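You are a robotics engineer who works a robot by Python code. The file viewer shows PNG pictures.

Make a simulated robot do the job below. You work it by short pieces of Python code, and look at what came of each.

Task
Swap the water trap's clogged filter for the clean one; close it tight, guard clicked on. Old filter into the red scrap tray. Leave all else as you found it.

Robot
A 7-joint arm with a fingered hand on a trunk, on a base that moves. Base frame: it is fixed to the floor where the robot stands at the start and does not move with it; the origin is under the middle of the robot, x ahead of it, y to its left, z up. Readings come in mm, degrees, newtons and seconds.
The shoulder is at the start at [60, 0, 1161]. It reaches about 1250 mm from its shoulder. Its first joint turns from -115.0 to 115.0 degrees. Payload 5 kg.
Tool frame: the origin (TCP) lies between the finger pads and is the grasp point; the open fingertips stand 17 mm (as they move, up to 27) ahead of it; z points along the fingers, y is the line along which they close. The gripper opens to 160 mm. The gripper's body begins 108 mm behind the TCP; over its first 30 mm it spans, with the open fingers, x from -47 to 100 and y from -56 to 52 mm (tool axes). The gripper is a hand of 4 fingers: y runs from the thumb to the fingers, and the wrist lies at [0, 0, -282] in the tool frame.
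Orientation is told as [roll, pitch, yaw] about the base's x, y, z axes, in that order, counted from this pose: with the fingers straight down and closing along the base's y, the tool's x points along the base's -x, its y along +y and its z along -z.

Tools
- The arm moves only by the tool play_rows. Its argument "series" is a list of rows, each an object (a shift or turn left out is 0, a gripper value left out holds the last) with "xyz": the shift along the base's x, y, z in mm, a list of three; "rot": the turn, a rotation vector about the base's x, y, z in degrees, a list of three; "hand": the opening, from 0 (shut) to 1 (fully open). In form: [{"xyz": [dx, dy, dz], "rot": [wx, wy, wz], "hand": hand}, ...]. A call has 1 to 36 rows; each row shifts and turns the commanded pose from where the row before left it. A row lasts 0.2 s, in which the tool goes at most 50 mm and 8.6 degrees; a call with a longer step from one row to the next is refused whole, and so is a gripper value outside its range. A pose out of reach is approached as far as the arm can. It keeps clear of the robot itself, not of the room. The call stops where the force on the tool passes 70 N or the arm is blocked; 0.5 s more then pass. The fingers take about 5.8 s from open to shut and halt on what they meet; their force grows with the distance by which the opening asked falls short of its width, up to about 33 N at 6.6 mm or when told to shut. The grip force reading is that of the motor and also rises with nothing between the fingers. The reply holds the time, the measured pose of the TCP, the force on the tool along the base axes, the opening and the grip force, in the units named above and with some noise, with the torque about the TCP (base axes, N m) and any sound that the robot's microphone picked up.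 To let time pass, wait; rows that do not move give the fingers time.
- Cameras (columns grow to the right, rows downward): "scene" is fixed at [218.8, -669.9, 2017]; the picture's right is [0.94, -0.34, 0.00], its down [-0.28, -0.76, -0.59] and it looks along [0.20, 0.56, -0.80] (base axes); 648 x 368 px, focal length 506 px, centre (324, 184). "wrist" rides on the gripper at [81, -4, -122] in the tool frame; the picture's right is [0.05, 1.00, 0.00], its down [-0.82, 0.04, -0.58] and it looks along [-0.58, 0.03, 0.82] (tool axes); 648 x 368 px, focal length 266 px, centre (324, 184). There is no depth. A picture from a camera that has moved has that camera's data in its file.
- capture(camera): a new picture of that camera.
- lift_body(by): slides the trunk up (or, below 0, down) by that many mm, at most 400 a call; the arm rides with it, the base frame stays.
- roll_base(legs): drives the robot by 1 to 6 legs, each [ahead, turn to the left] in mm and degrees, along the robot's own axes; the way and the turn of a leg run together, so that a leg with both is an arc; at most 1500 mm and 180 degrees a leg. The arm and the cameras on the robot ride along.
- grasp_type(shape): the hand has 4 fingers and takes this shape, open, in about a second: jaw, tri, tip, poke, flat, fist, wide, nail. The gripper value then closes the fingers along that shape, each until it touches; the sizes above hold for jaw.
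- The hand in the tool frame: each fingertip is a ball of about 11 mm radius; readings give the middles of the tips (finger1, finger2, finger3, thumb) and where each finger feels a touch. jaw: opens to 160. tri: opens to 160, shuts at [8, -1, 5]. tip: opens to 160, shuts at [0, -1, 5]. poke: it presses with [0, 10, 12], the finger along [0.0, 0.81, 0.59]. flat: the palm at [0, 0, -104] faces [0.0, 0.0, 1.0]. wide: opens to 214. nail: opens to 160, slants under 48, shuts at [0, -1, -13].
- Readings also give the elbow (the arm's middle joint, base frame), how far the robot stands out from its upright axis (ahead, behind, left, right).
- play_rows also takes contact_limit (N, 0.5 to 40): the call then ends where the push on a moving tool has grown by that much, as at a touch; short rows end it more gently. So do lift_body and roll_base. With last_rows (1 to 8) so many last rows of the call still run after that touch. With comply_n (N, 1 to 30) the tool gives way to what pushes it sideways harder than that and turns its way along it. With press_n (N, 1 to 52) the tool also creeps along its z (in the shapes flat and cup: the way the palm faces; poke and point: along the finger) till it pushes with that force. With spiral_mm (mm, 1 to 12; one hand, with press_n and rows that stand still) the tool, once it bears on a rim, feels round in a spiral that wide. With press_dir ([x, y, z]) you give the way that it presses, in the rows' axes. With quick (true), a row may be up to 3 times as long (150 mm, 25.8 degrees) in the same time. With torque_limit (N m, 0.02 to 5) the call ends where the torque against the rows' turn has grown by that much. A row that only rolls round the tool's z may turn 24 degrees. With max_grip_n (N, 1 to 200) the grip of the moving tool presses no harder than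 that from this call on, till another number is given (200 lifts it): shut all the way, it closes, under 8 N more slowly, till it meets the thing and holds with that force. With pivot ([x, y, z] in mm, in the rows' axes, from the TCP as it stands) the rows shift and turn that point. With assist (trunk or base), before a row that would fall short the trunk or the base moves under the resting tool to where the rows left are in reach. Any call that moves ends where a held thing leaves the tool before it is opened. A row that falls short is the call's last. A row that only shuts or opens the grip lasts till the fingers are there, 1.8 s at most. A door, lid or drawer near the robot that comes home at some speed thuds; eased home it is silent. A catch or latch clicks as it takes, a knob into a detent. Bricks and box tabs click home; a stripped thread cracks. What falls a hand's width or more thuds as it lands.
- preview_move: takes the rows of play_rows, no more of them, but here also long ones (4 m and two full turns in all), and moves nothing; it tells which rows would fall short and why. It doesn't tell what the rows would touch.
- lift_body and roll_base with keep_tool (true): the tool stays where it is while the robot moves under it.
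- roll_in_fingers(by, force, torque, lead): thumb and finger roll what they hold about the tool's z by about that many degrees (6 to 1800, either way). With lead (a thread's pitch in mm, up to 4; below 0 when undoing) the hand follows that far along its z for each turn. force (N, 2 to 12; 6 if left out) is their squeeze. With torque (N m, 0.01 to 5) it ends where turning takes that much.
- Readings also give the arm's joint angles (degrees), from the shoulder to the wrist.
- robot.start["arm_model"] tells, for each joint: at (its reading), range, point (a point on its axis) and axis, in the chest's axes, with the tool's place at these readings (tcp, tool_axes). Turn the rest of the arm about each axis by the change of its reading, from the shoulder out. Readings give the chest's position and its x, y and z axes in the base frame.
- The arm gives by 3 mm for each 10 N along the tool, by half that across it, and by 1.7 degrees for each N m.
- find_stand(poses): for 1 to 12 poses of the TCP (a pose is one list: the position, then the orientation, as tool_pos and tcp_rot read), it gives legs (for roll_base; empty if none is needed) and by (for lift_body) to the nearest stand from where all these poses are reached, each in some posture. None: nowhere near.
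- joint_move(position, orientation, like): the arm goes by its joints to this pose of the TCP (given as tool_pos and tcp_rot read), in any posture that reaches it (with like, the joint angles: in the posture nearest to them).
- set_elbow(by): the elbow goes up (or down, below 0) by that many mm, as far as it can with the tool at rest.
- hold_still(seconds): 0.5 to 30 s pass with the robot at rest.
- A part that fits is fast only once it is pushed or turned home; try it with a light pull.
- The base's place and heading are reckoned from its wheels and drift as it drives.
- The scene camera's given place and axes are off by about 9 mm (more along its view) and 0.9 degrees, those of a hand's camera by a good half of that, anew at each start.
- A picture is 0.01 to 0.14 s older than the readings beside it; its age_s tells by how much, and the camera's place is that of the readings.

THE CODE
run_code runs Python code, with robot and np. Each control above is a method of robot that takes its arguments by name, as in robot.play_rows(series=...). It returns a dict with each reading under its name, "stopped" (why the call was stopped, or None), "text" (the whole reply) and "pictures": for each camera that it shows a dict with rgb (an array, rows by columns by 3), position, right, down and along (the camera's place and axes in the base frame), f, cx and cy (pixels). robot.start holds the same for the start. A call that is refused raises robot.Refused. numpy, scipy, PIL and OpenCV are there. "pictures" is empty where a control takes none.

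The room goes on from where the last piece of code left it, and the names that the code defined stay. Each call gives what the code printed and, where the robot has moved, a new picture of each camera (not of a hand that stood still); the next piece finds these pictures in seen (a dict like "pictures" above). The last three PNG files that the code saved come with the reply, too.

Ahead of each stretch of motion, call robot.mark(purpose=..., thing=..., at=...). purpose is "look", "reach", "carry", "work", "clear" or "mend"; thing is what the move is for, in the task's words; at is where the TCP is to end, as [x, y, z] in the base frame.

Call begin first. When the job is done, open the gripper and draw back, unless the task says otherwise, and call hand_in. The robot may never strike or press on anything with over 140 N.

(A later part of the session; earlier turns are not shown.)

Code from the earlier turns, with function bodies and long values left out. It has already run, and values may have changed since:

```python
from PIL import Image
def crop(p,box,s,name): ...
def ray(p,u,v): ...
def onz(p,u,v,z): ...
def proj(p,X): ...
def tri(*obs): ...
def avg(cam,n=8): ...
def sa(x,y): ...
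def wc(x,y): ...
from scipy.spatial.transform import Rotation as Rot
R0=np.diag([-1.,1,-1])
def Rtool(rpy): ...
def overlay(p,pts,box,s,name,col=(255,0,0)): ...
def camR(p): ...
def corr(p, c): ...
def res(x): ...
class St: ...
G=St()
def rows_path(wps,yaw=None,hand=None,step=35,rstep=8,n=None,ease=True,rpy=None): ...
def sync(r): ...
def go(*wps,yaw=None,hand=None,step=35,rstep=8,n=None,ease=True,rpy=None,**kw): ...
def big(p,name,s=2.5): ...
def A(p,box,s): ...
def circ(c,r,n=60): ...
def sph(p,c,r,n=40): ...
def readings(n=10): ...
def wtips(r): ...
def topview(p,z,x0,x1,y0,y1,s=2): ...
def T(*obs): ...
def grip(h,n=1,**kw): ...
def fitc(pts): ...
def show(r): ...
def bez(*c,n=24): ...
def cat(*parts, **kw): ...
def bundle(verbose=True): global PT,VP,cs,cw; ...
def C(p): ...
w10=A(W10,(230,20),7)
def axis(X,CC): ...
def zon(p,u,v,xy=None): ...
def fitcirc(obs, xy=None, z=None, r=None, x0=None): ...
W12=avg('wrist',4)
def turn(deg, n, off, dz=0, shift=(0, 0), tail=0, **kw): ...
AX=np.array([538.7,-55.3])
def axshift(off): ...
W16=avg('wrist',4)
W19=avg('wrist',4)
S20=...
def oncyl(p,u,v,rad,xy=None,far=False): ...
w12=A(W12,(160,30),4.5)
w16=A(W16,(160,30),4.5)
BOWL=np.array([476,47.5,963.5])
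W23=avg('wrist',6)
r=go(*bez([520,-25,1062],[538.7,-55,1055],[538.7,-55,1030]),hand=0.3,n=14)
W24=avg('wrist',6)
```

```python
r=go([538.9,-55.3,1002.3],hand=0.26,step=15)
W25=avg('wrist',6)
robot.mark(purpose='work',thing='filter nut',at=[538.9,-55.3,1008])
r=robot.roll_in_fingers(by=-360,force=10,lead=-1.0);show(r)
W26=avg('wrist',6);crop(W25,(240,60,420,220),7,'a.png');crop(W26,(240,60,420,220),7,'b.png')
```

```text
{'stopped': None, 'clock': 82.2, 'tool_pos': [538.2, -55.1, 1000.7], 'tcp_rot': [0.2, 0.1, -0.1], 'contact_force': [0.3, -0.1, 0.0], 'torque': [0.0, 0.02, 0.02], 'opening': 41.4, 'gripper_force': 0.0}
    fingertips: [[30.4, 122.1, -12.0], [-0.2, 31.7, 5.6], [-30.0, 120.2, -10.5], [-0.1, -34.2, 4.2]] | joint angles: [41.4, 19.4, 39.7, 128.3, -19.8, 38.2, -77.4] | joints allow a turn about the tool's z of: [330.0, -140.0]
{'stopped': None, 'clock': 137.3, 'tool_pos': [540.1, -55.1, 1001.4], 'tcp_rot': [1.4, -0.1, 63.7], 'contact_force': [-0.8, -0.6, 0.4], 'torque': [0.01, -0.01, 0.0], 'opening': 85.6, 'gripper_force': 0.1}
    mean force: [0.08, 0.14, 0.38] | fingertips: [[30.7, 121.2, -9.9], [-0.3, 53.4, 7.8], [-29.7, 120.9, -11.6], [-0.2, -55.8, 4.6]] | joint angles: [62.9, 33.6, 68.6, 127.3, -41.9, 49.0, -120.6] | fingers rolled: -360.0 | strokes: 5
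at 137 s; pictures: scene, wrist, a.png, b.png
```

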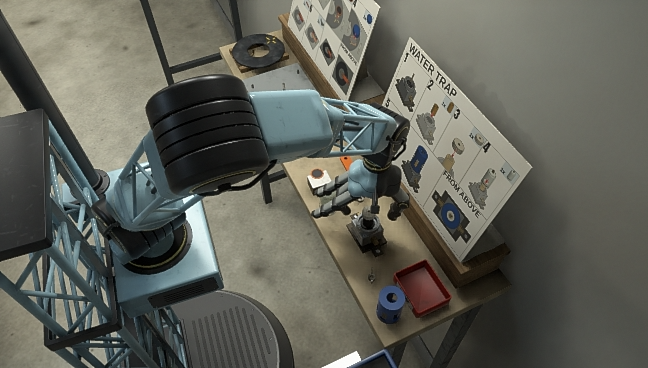

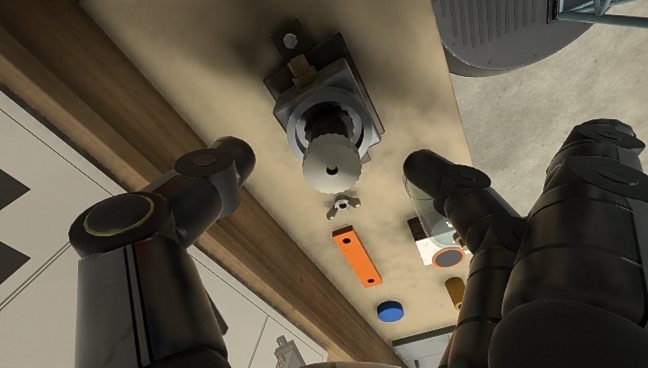

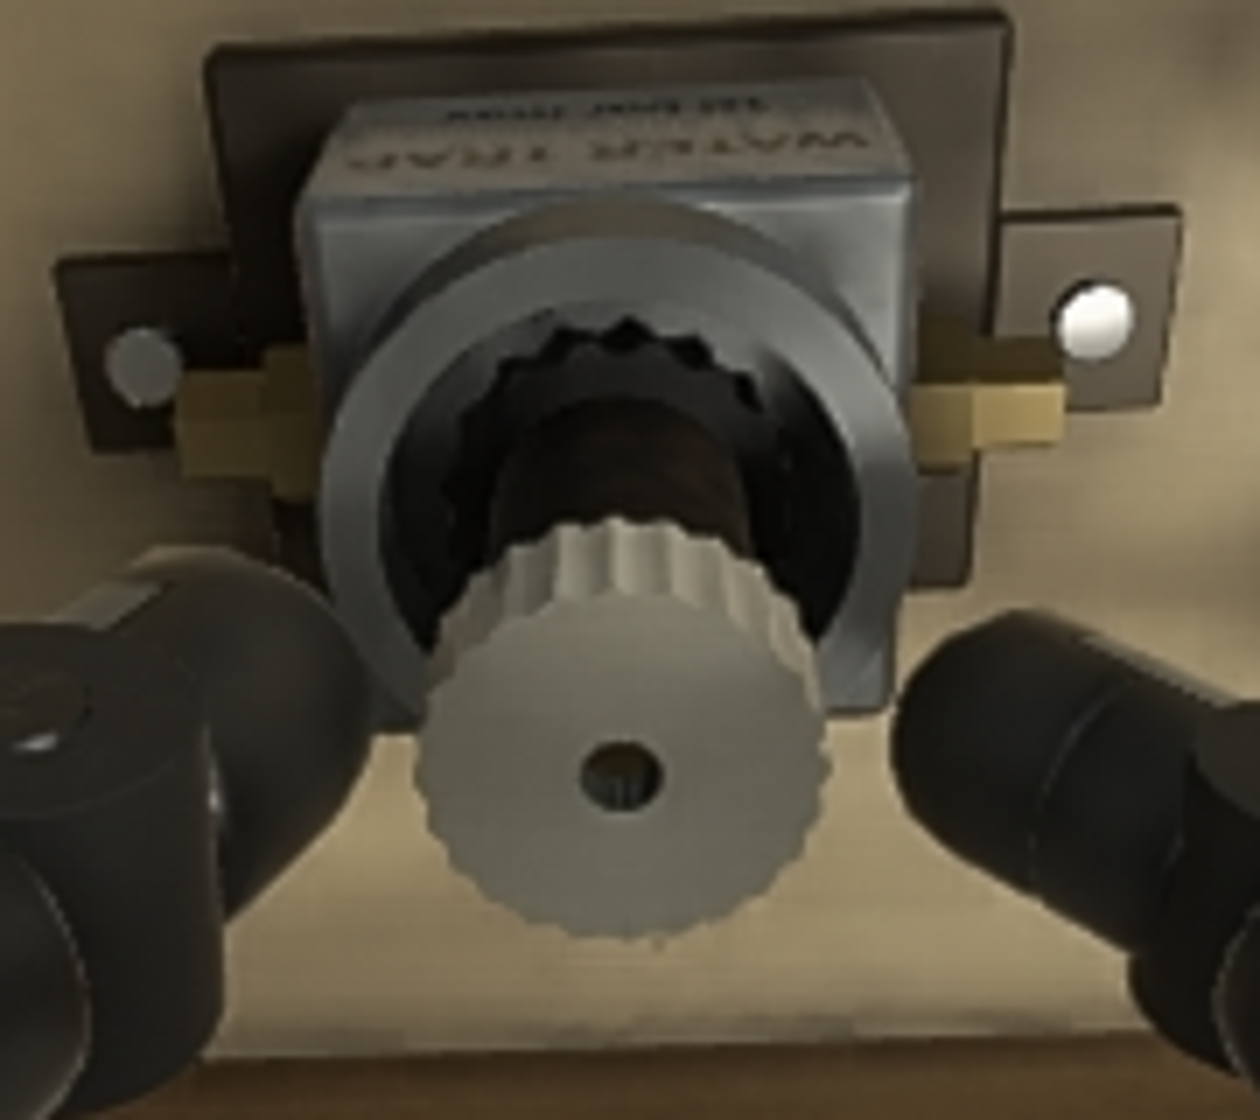

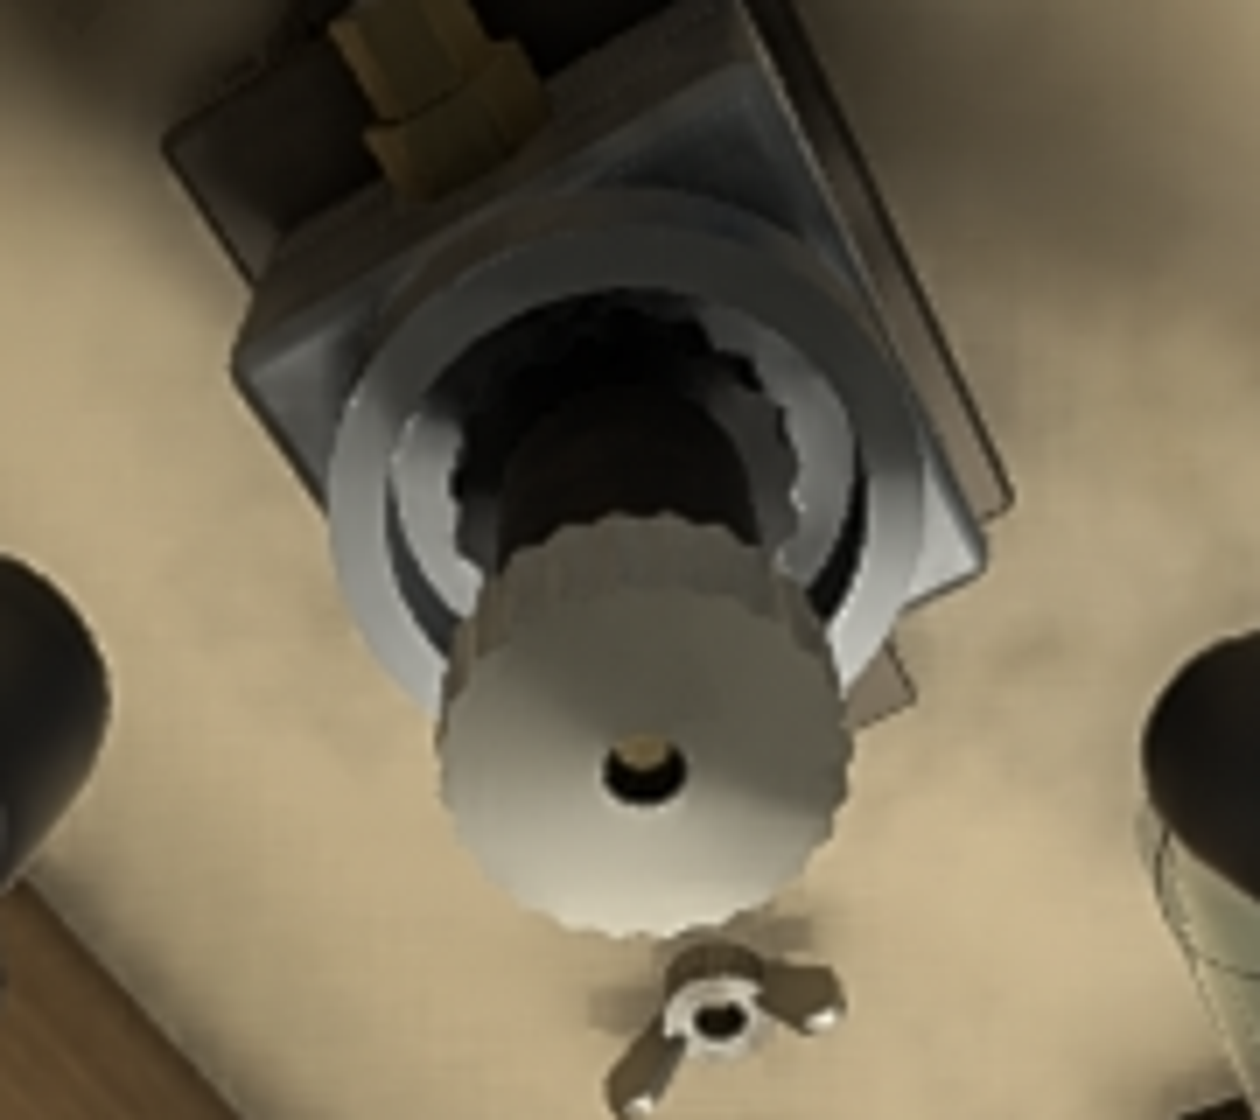

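```python
S26=avg('scene',8)
box=(280,20,550,340)
Image.fromarray(np.hstack([np.array(Image.fromarray(p['rgb']).crop(box).resize((810,960),Image.BICUBIC)) for p in (S20,S26)])).save('a.png')
d=np.abs(S26['rgb'].astype(int)-S20['rgb']).sum(2).clip(0,255).astype(np.uint8);crop(d,box,3.5,'b.png')
big(W26,'c.png')
```

```text
at 137 s; pictures: a.png, b.png, c.png
```

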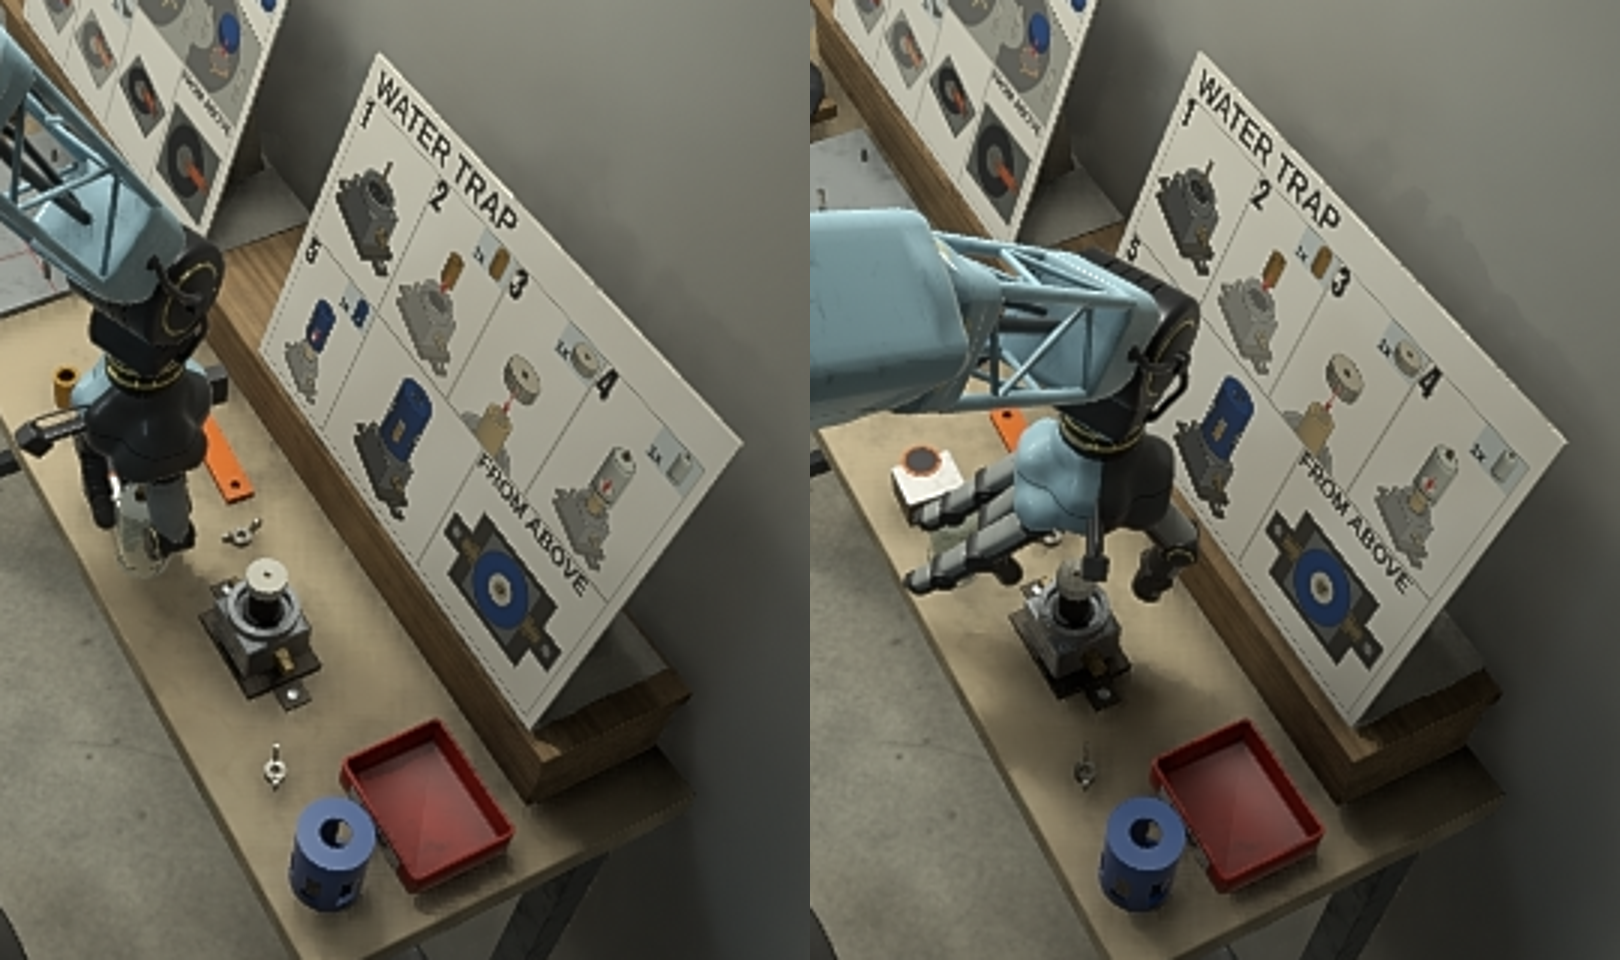

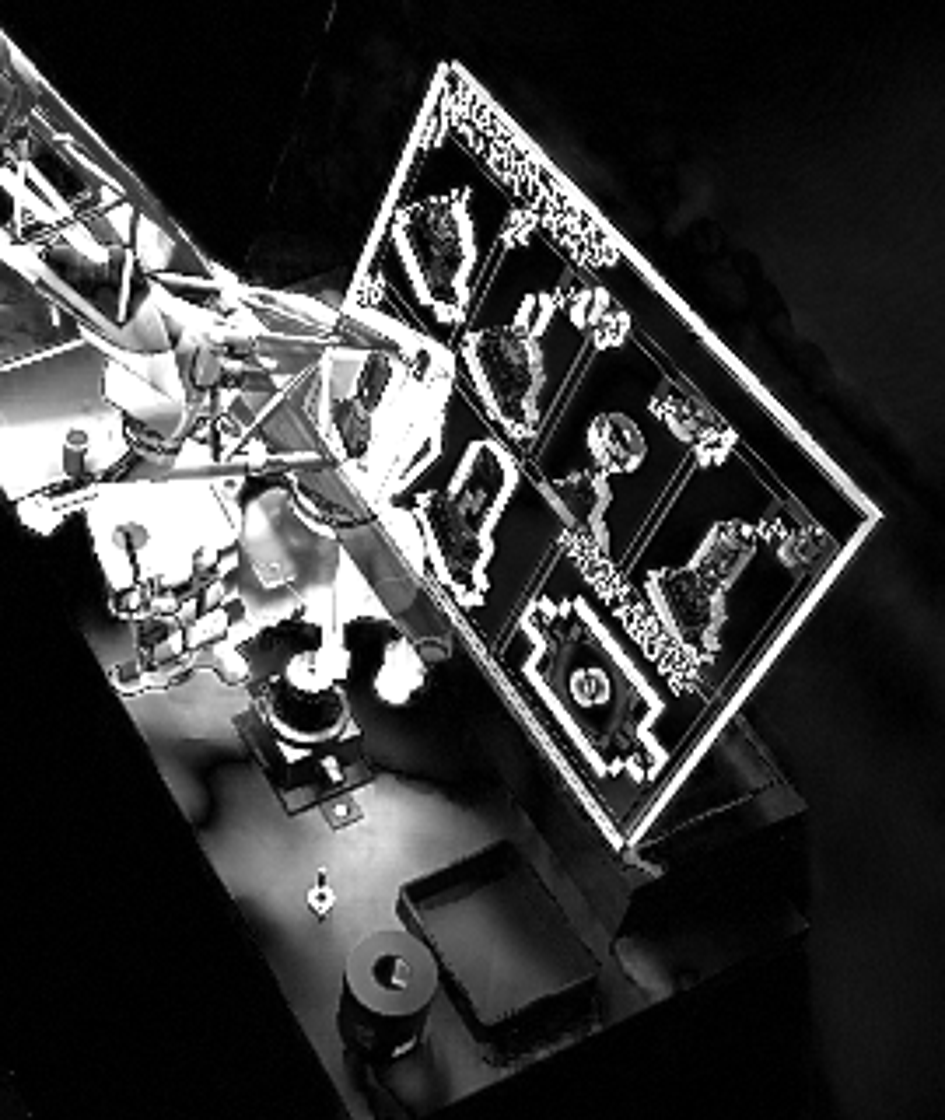

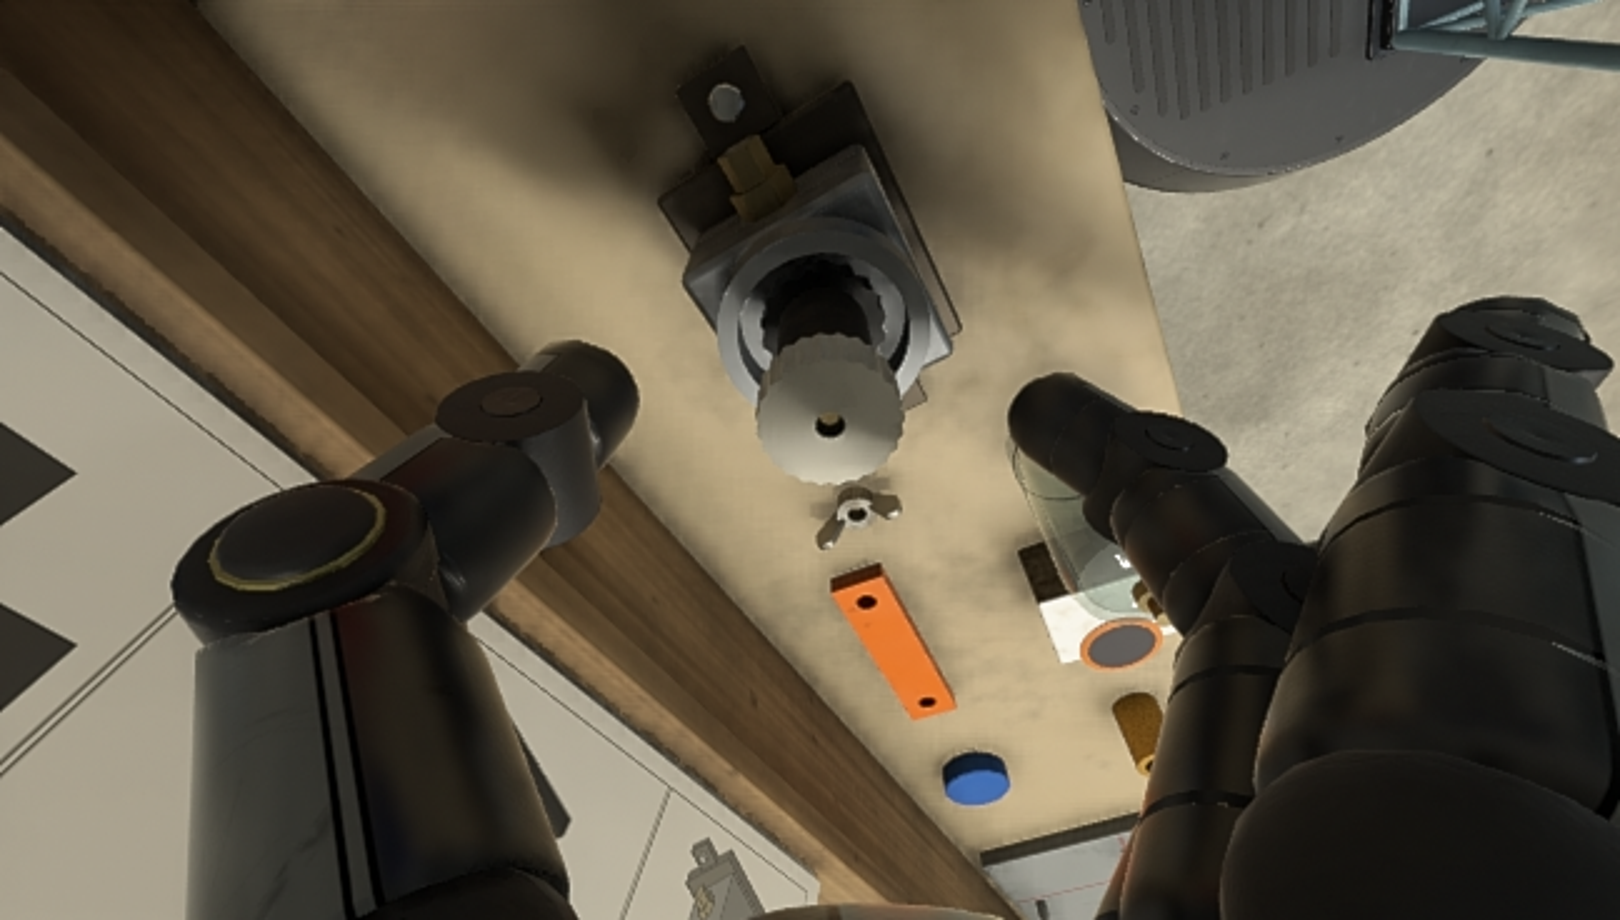

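```python
G.yaw=63.7;sync(r)
robot.mark(purpose='work',thing='filter nut',at=[538.7,-55.3,1008])
r=robot.grasp_type(shape='jaw');show(r)
# narrow the fingers and level the tool while the rewind starts
r=go([538.7,-55.3,1010],rpy=[0,0,0],hand=0.27,n=16,ease=False)
G.yaw=0.;G.R=Rot.identity()
W27=avg('wrist',4);crop(W27,(240,60,420,220),7,'a.png')
```

```text
{'stopped': None, 'clock': 138.2, 'tool_pos': [540.1, -55.1, 1001.4], 'tcp_rot': [1.4, -0.1, 63.7], 'contact_force': [0.2, -0.1, 0.0], 'torque': [0.01, 0.02, 0.02], 'opening': 159.8, 'gripper_force': 0.2}
    fingertips: [[30.2, 91.0, 6.4], [-0.3, 89.1, 7.1], [-30.2, 91.4, 5.6], [-0.9, -90.1, 3.8]] | joint angles: [62.9, 33.6, 68.6, 127.3, -41.9, 49.0, -120.6]
{'stopped': None, 'clock': 141.8, 'tool_pos': [537.4, -54.8, 1009.0], 'tcp_rot': [0.4, 0.0, 0.3], 'contact_force': [-0.4, -1.4, 0.0], 'torque': [-0.04, -0.01, -0.01], 'opening': 43.3, 'gripper_force': 0.0}
    fingertips: [[30.4, 32.2, 6.1], [-0.6, 31.0, 6.3], [-30.6, 32.0, 5.7], [0.4, -34.6, 4.4]] | joint angles: [53.3, 22.6, 53.8, 128.1, -27.4, 41.5, -70.7] | joints allow a turn about the tool's z of: [270.0, -140.0]
at 142 s; pictures: scene, wrist, a.png
```

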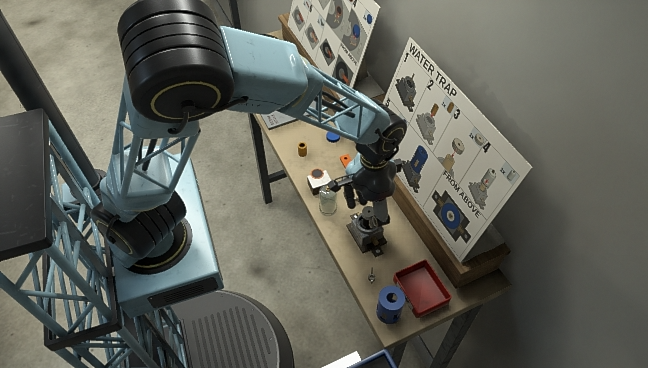

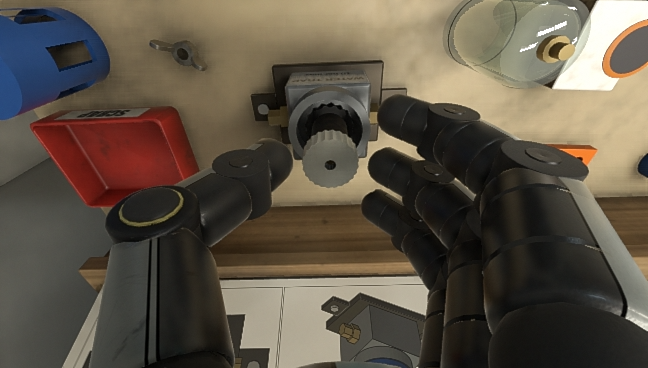

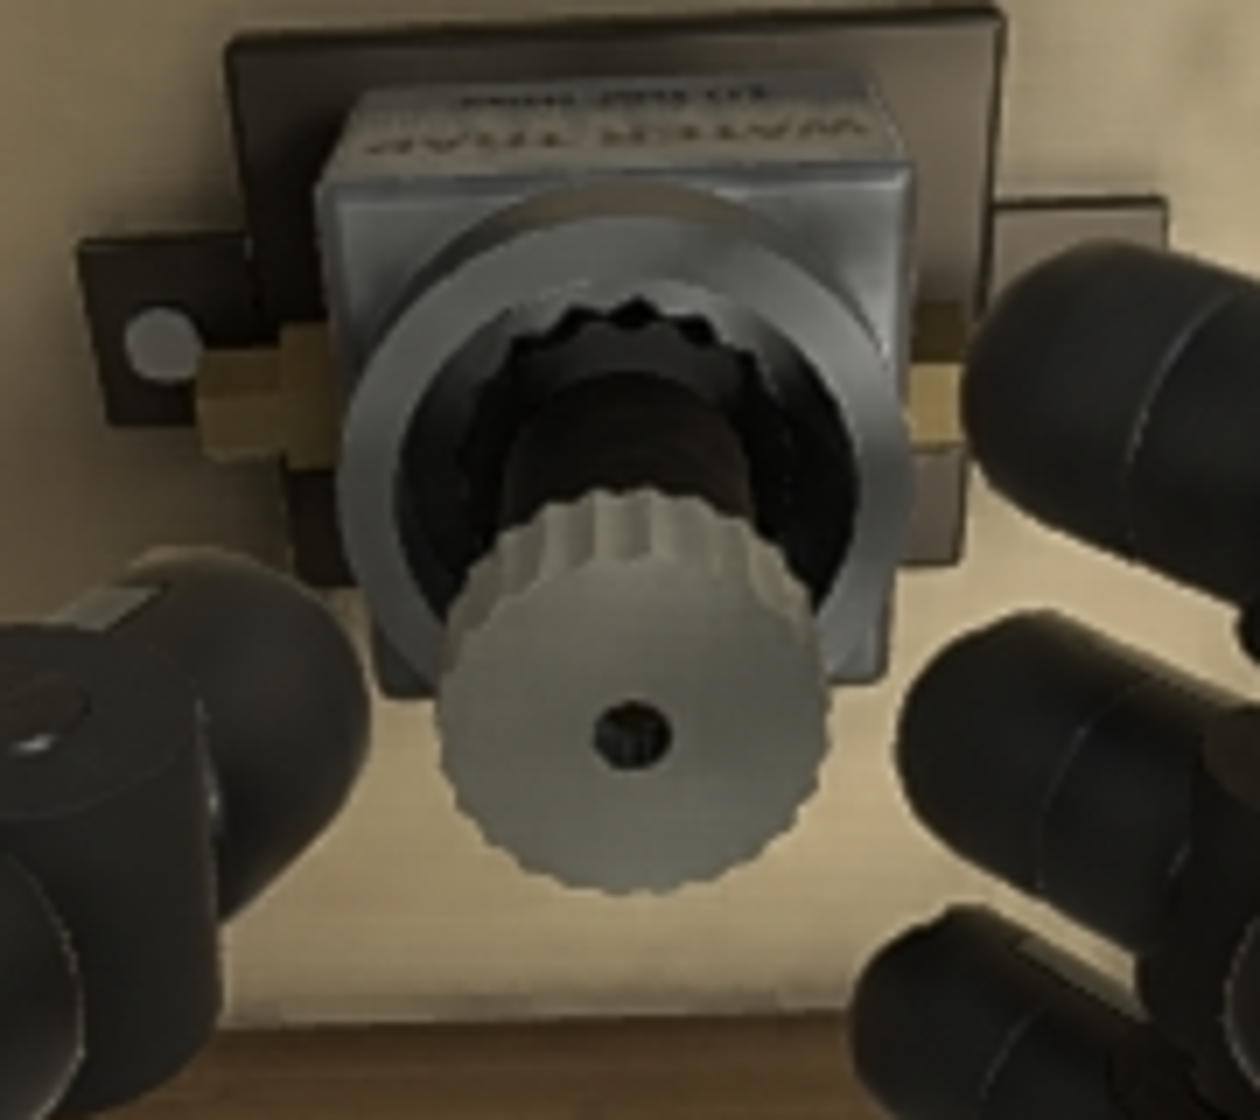

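```python
G.pos=np.array([538.1,-55.0,1009.6]);G.yaw=0.3;G.R=Rot.from_euler('z',0.3,degrees=True)
rows=[{'rot':[-0.35,0,-8]}]+[{'xyz':[0.6/11,-0.3/11,-7/11],'rot':[0,0,-252.3/11]}]*11
r=robot.play_rows(series=rows);G.pos=G.pos+[.6,-.3,-7];G.yaw=-260.;G.R=Rot.from_euler('z',-260,degrees=True);show(r)
W28=avg('wrist',4)
r=grip(0.13,2,max_grip_n=14)
W29=avg('wrist',4)
crop(W28,(240,60,420,220),7,'a.png');crop(W29,(240,60,420,220),7,'b.png')
```

```text
{'stopped': None, 'clock': 145.0, 'tool_pos': [539.2, -56.1, 1003.7], 'tcp_rot': [-0.3, -0.1, 99.5], 'contact_force': [-0.7, -0.7, 0.5], 'torque': [0.04, 0.01, 0.04], 'opening': 43.6, 'gripper_force': 0.2}
    fingertips: [[30.4, 32.2, 6.1], [-0.6, 31.0, 6.3], [-30.6, 32.0, 5.7], [0.4, -34.6, 4.4]] | joint angles: [5.3, 15.2, -1.7, 128.4, 1.1, 36.3, 162.8] | joints allow a turn about the tool's z of: [70.0, -360.0]
{'stopped': None, 'clock': 146.5, 'tool_pos': [540.1, -54.7, 1004.6], 'tcp_rot': [-0.2, -0.1, 99.7], 'contact_force': [4.2, 0.8, -0.2], 'torque': [0.01, 0.05, -0.02], 'opening': 25.6, 'gripper_force': 13.2}
    mean force: [1.83, 0.31, 0.09] | fingertips: [[29.6, 16.9, 4.0], [0.1, 25.4, 7.2], [-29.7, 17.8, 3.7], [-0.6, -23.7, 3.4]] | touch: [-, [0.8, 17.1, 6.5], -, [-2.0, -13.3, 3.0]] | joint angles: [5.2, 15.2, -1.6, 128.2, 1.0, 36.4, 162.7] | joints allow a turn about the tool's z of: [70.0, -360.0]
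at 147 s; pictures: scene, wrist, a.png, b.png
```

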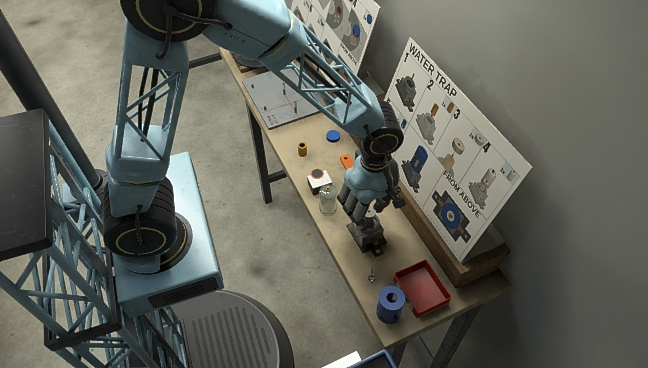

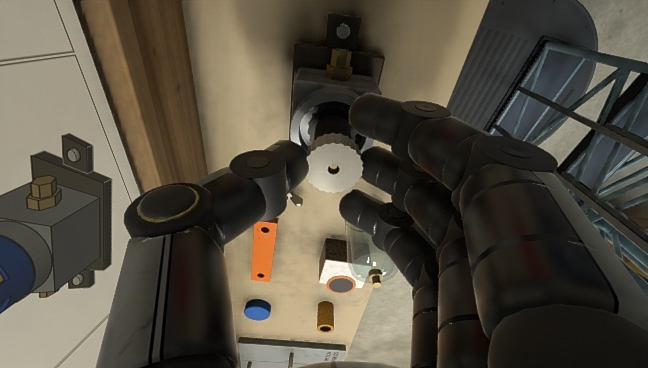

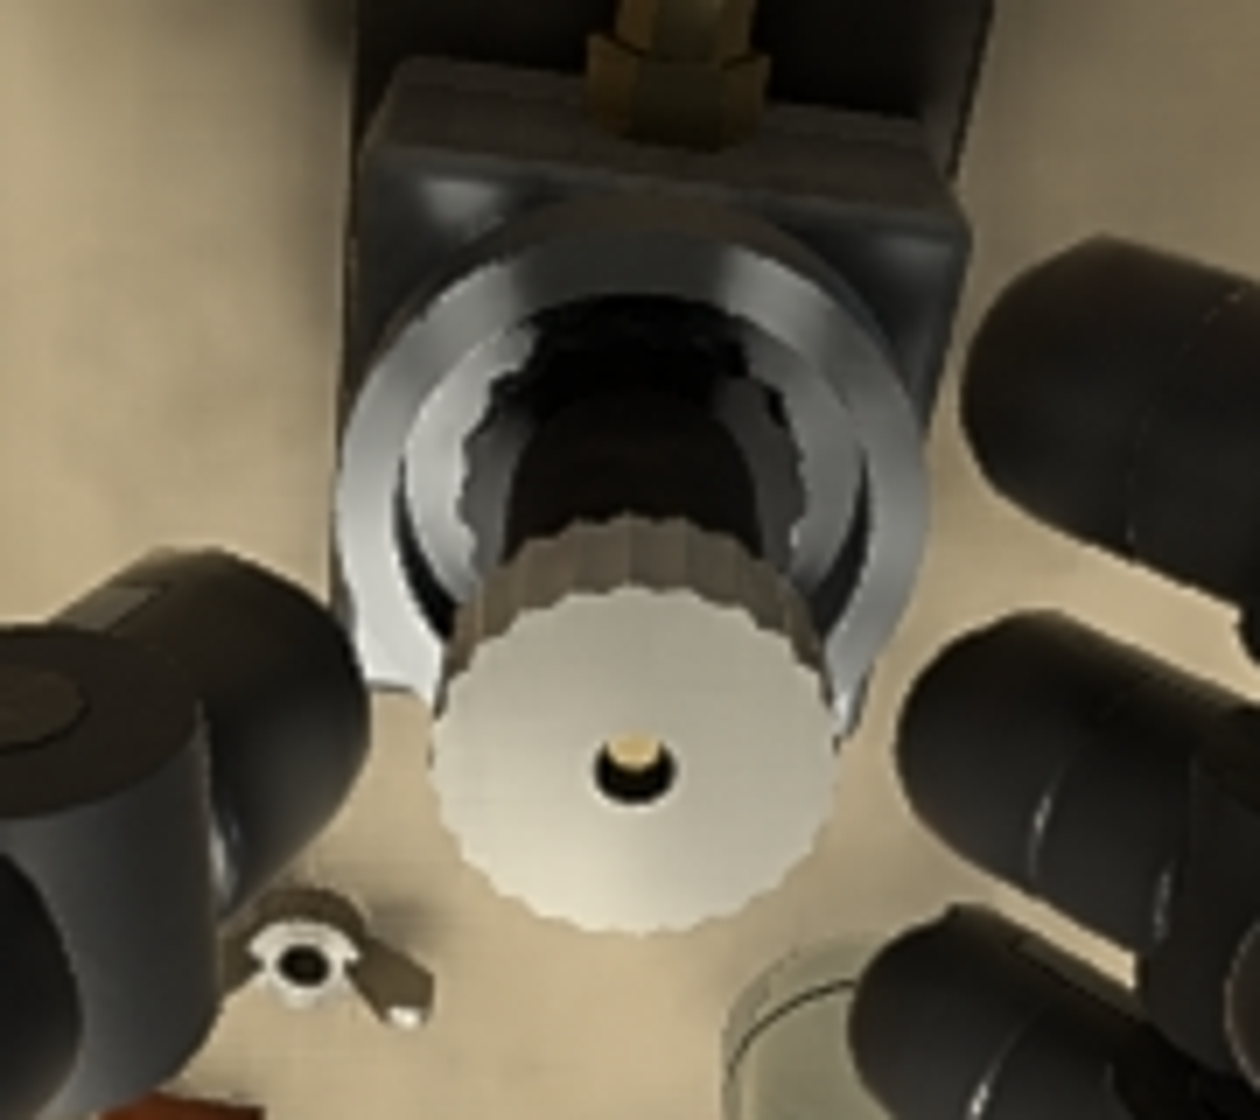

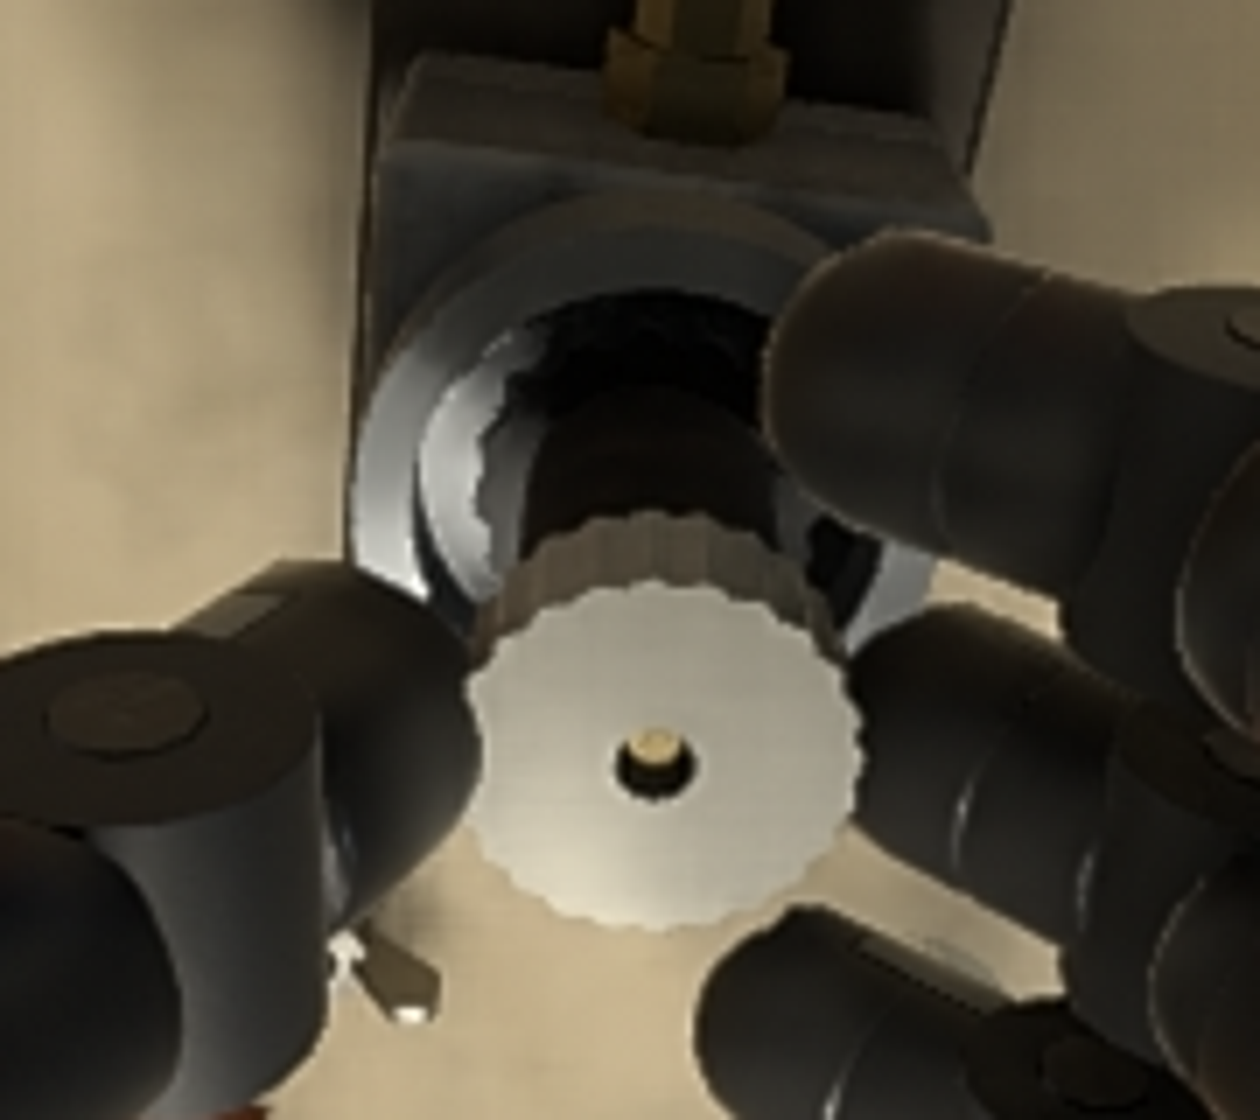

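```python
NO=(-0.2,2.2)
r=turn(320,15,NO,dz=3.0,shift=axshift(NO),tail=3)
W30=avg('wrist',4);crop(W30,(240,60,420,220),7,'a.png')
```

```text
Traceback (most recent call last):
  File "code36", line 3, in <module>
    r=turn(320,15,NO,dz=3.0,shift=axshift(NO),tail=3)
  File "code22", line 7, in turn
    r=robot.play_rows(series=rows,pivot=[float(a) for a in pv],**kw)
Refused: row 1 steps farther than a row can; nothing moved
at 147 s; pictures: scene, wrist
```

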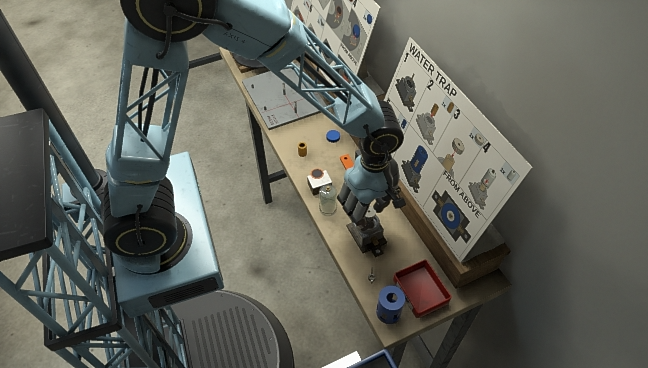

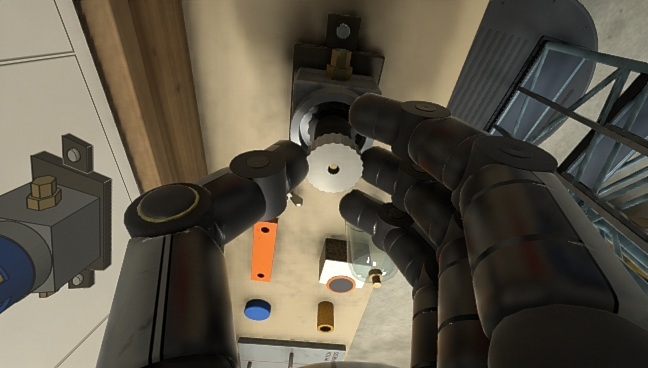

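```python
import re
def turn(deg,n,off,dz=0,shift=(0,0),tail=0,**kw):
    pv=(G.R.as_matrix()@R0)@np.array([off[0],off[1],0.])
    a0=np.sign(deg)*min(8,abs(deg)/n);a=(deg-a0)/(n-1)
    rows=[{'xyz':[float(shift[0]),float(shift[1]),dz/n],'rot':[0,0,float(a0)]}]+[{'xyz':[0,0,dz/n],'rot':[0,0,float(a)]}]*(n-1)+[{}]*tail
    y0=G.yaw
    r=robot.play_rows(series=rows,pivot=[float(a) for a in pv],**kw)
    Rz=Rot.from_euler('z',deg,degrees=True)
    G.pos=G.pos+pv-Rz.apply(pv)+[shift[0],shift[1],dz];G.R=Rz*G.R;G.yaw+=deg
    if r['stopped']:
        m=re.search(r'row (\d+)',r['stopped']); G.yaw=y0+deg*min(1,int(m.group(1))/n) if m else G.yaw
        sync(r)
    elif 'press_n' in kw: G.pos[2]=r['tool_pos'][2]
    show(r);print('    cmd',G.pos,G.yaw);return r
r=turn(320,16,NO,dz=3.0,shift=axshift(NO),tail=3)
W30=avg('wrist',4);crop(W30,(240,60,420,220),7,'a.png')
```

```text
{'stopped': None, 'clock': 151.0, 'tool_pos': [540.3, -55.9, 1006.2], 'tcp_rot': [-0.2, 0.2, 59.6], 'contact_force': [-1.6, 1.6, -0.8], 'torque': [-0.01, -0.02, -0.01], 'opening': 23.2, 'gripper_force': 6.1}
    mean force: [-0.93, 1.63, -0.96] | fingertips: [[29.7, 20.5, 5.7], [0.5, 25.9, 6.7], [-30.5, 19.8, 5.4], [0.2, -25.0, 3.2]] | touch: [-, [1.0, 17.9, 7.0], -, [-2.6, -14.0, 3.4]] | joint angles: [62.8, 31.4, 67.9, 127.9, -41.4, 47.4, -117.1] | joints allow a turn about the tool's z of: [360.0, -80.0]
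    cmd [ 540.51  -56.57 1005.6 ] 60.0
at 151 s; pictures: scene, wrist, a.png
```

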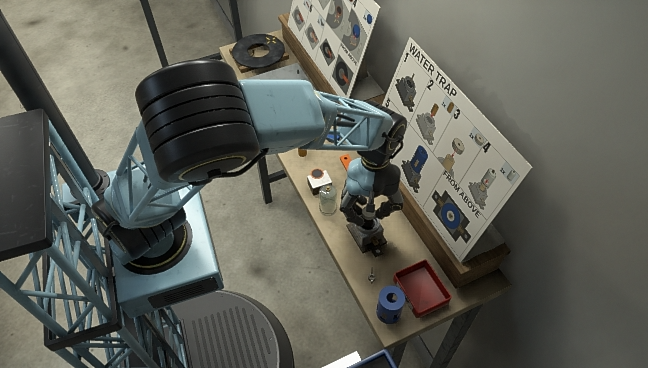

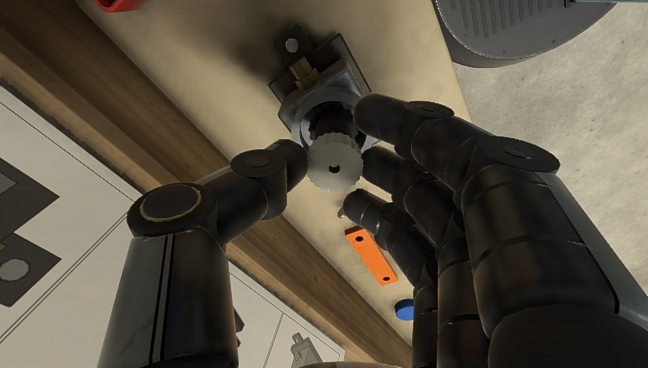

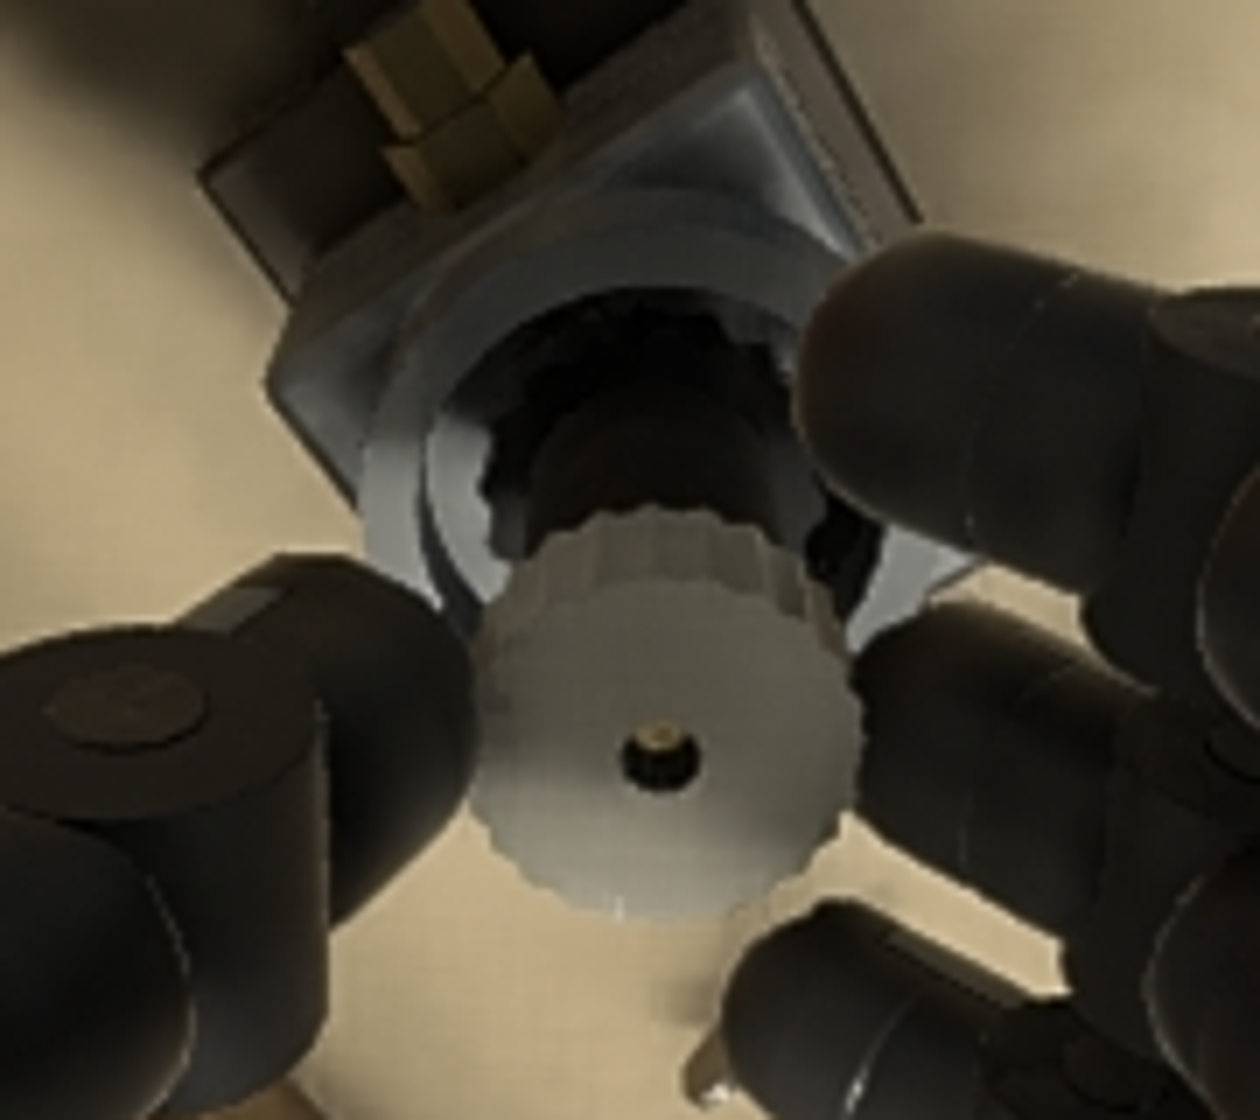

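```python
def nudge(d,tail=3,**kw):
    r=robot.play_rows(series=[{'xyz':[float(a) for a in d]}]+[{}]*tail,**kw);G.pos=G.pos+d
    if r['stopped']: sync(r)
    show(r);return r
r=nudge([0,0,1.5])
W31=avg('wrist',4);crop(W31,(240,60,420,220),7,'a.png')
```

```text
{'stopped': None, 'clock': 152.3, 'tool_pos': [540.1, -58.0, 1006.0], 'tcp_rot': [-0.1, 0.2, 59.7], 'contact_force': [0.6, 2.3, -3.5], 'torque': [0.02, -0.02, 0.0], 'opening': 22.1, 'gripper_force': 7.0}
    mean force: [-0.13, 2.59, -3.65] | fingertips: [[30.4, 19.3, 6.2], [0.5, 25.9, 6.7], [-29.6, 18.7, 6.0], [0.2, -25.0, 3.2]] | touch: [-, [0.8, 18.2, 7.3], -, [-1.8, -12.6, 3.5]] | joint angles: [63.0, 31.3, 68.0, 127.9, -41.2, 47.4, -117.2] | joints allow a turn about the tool's z of: [330.0, -80.0]
at 152 s; pictures: scene, wrist, a.png
```

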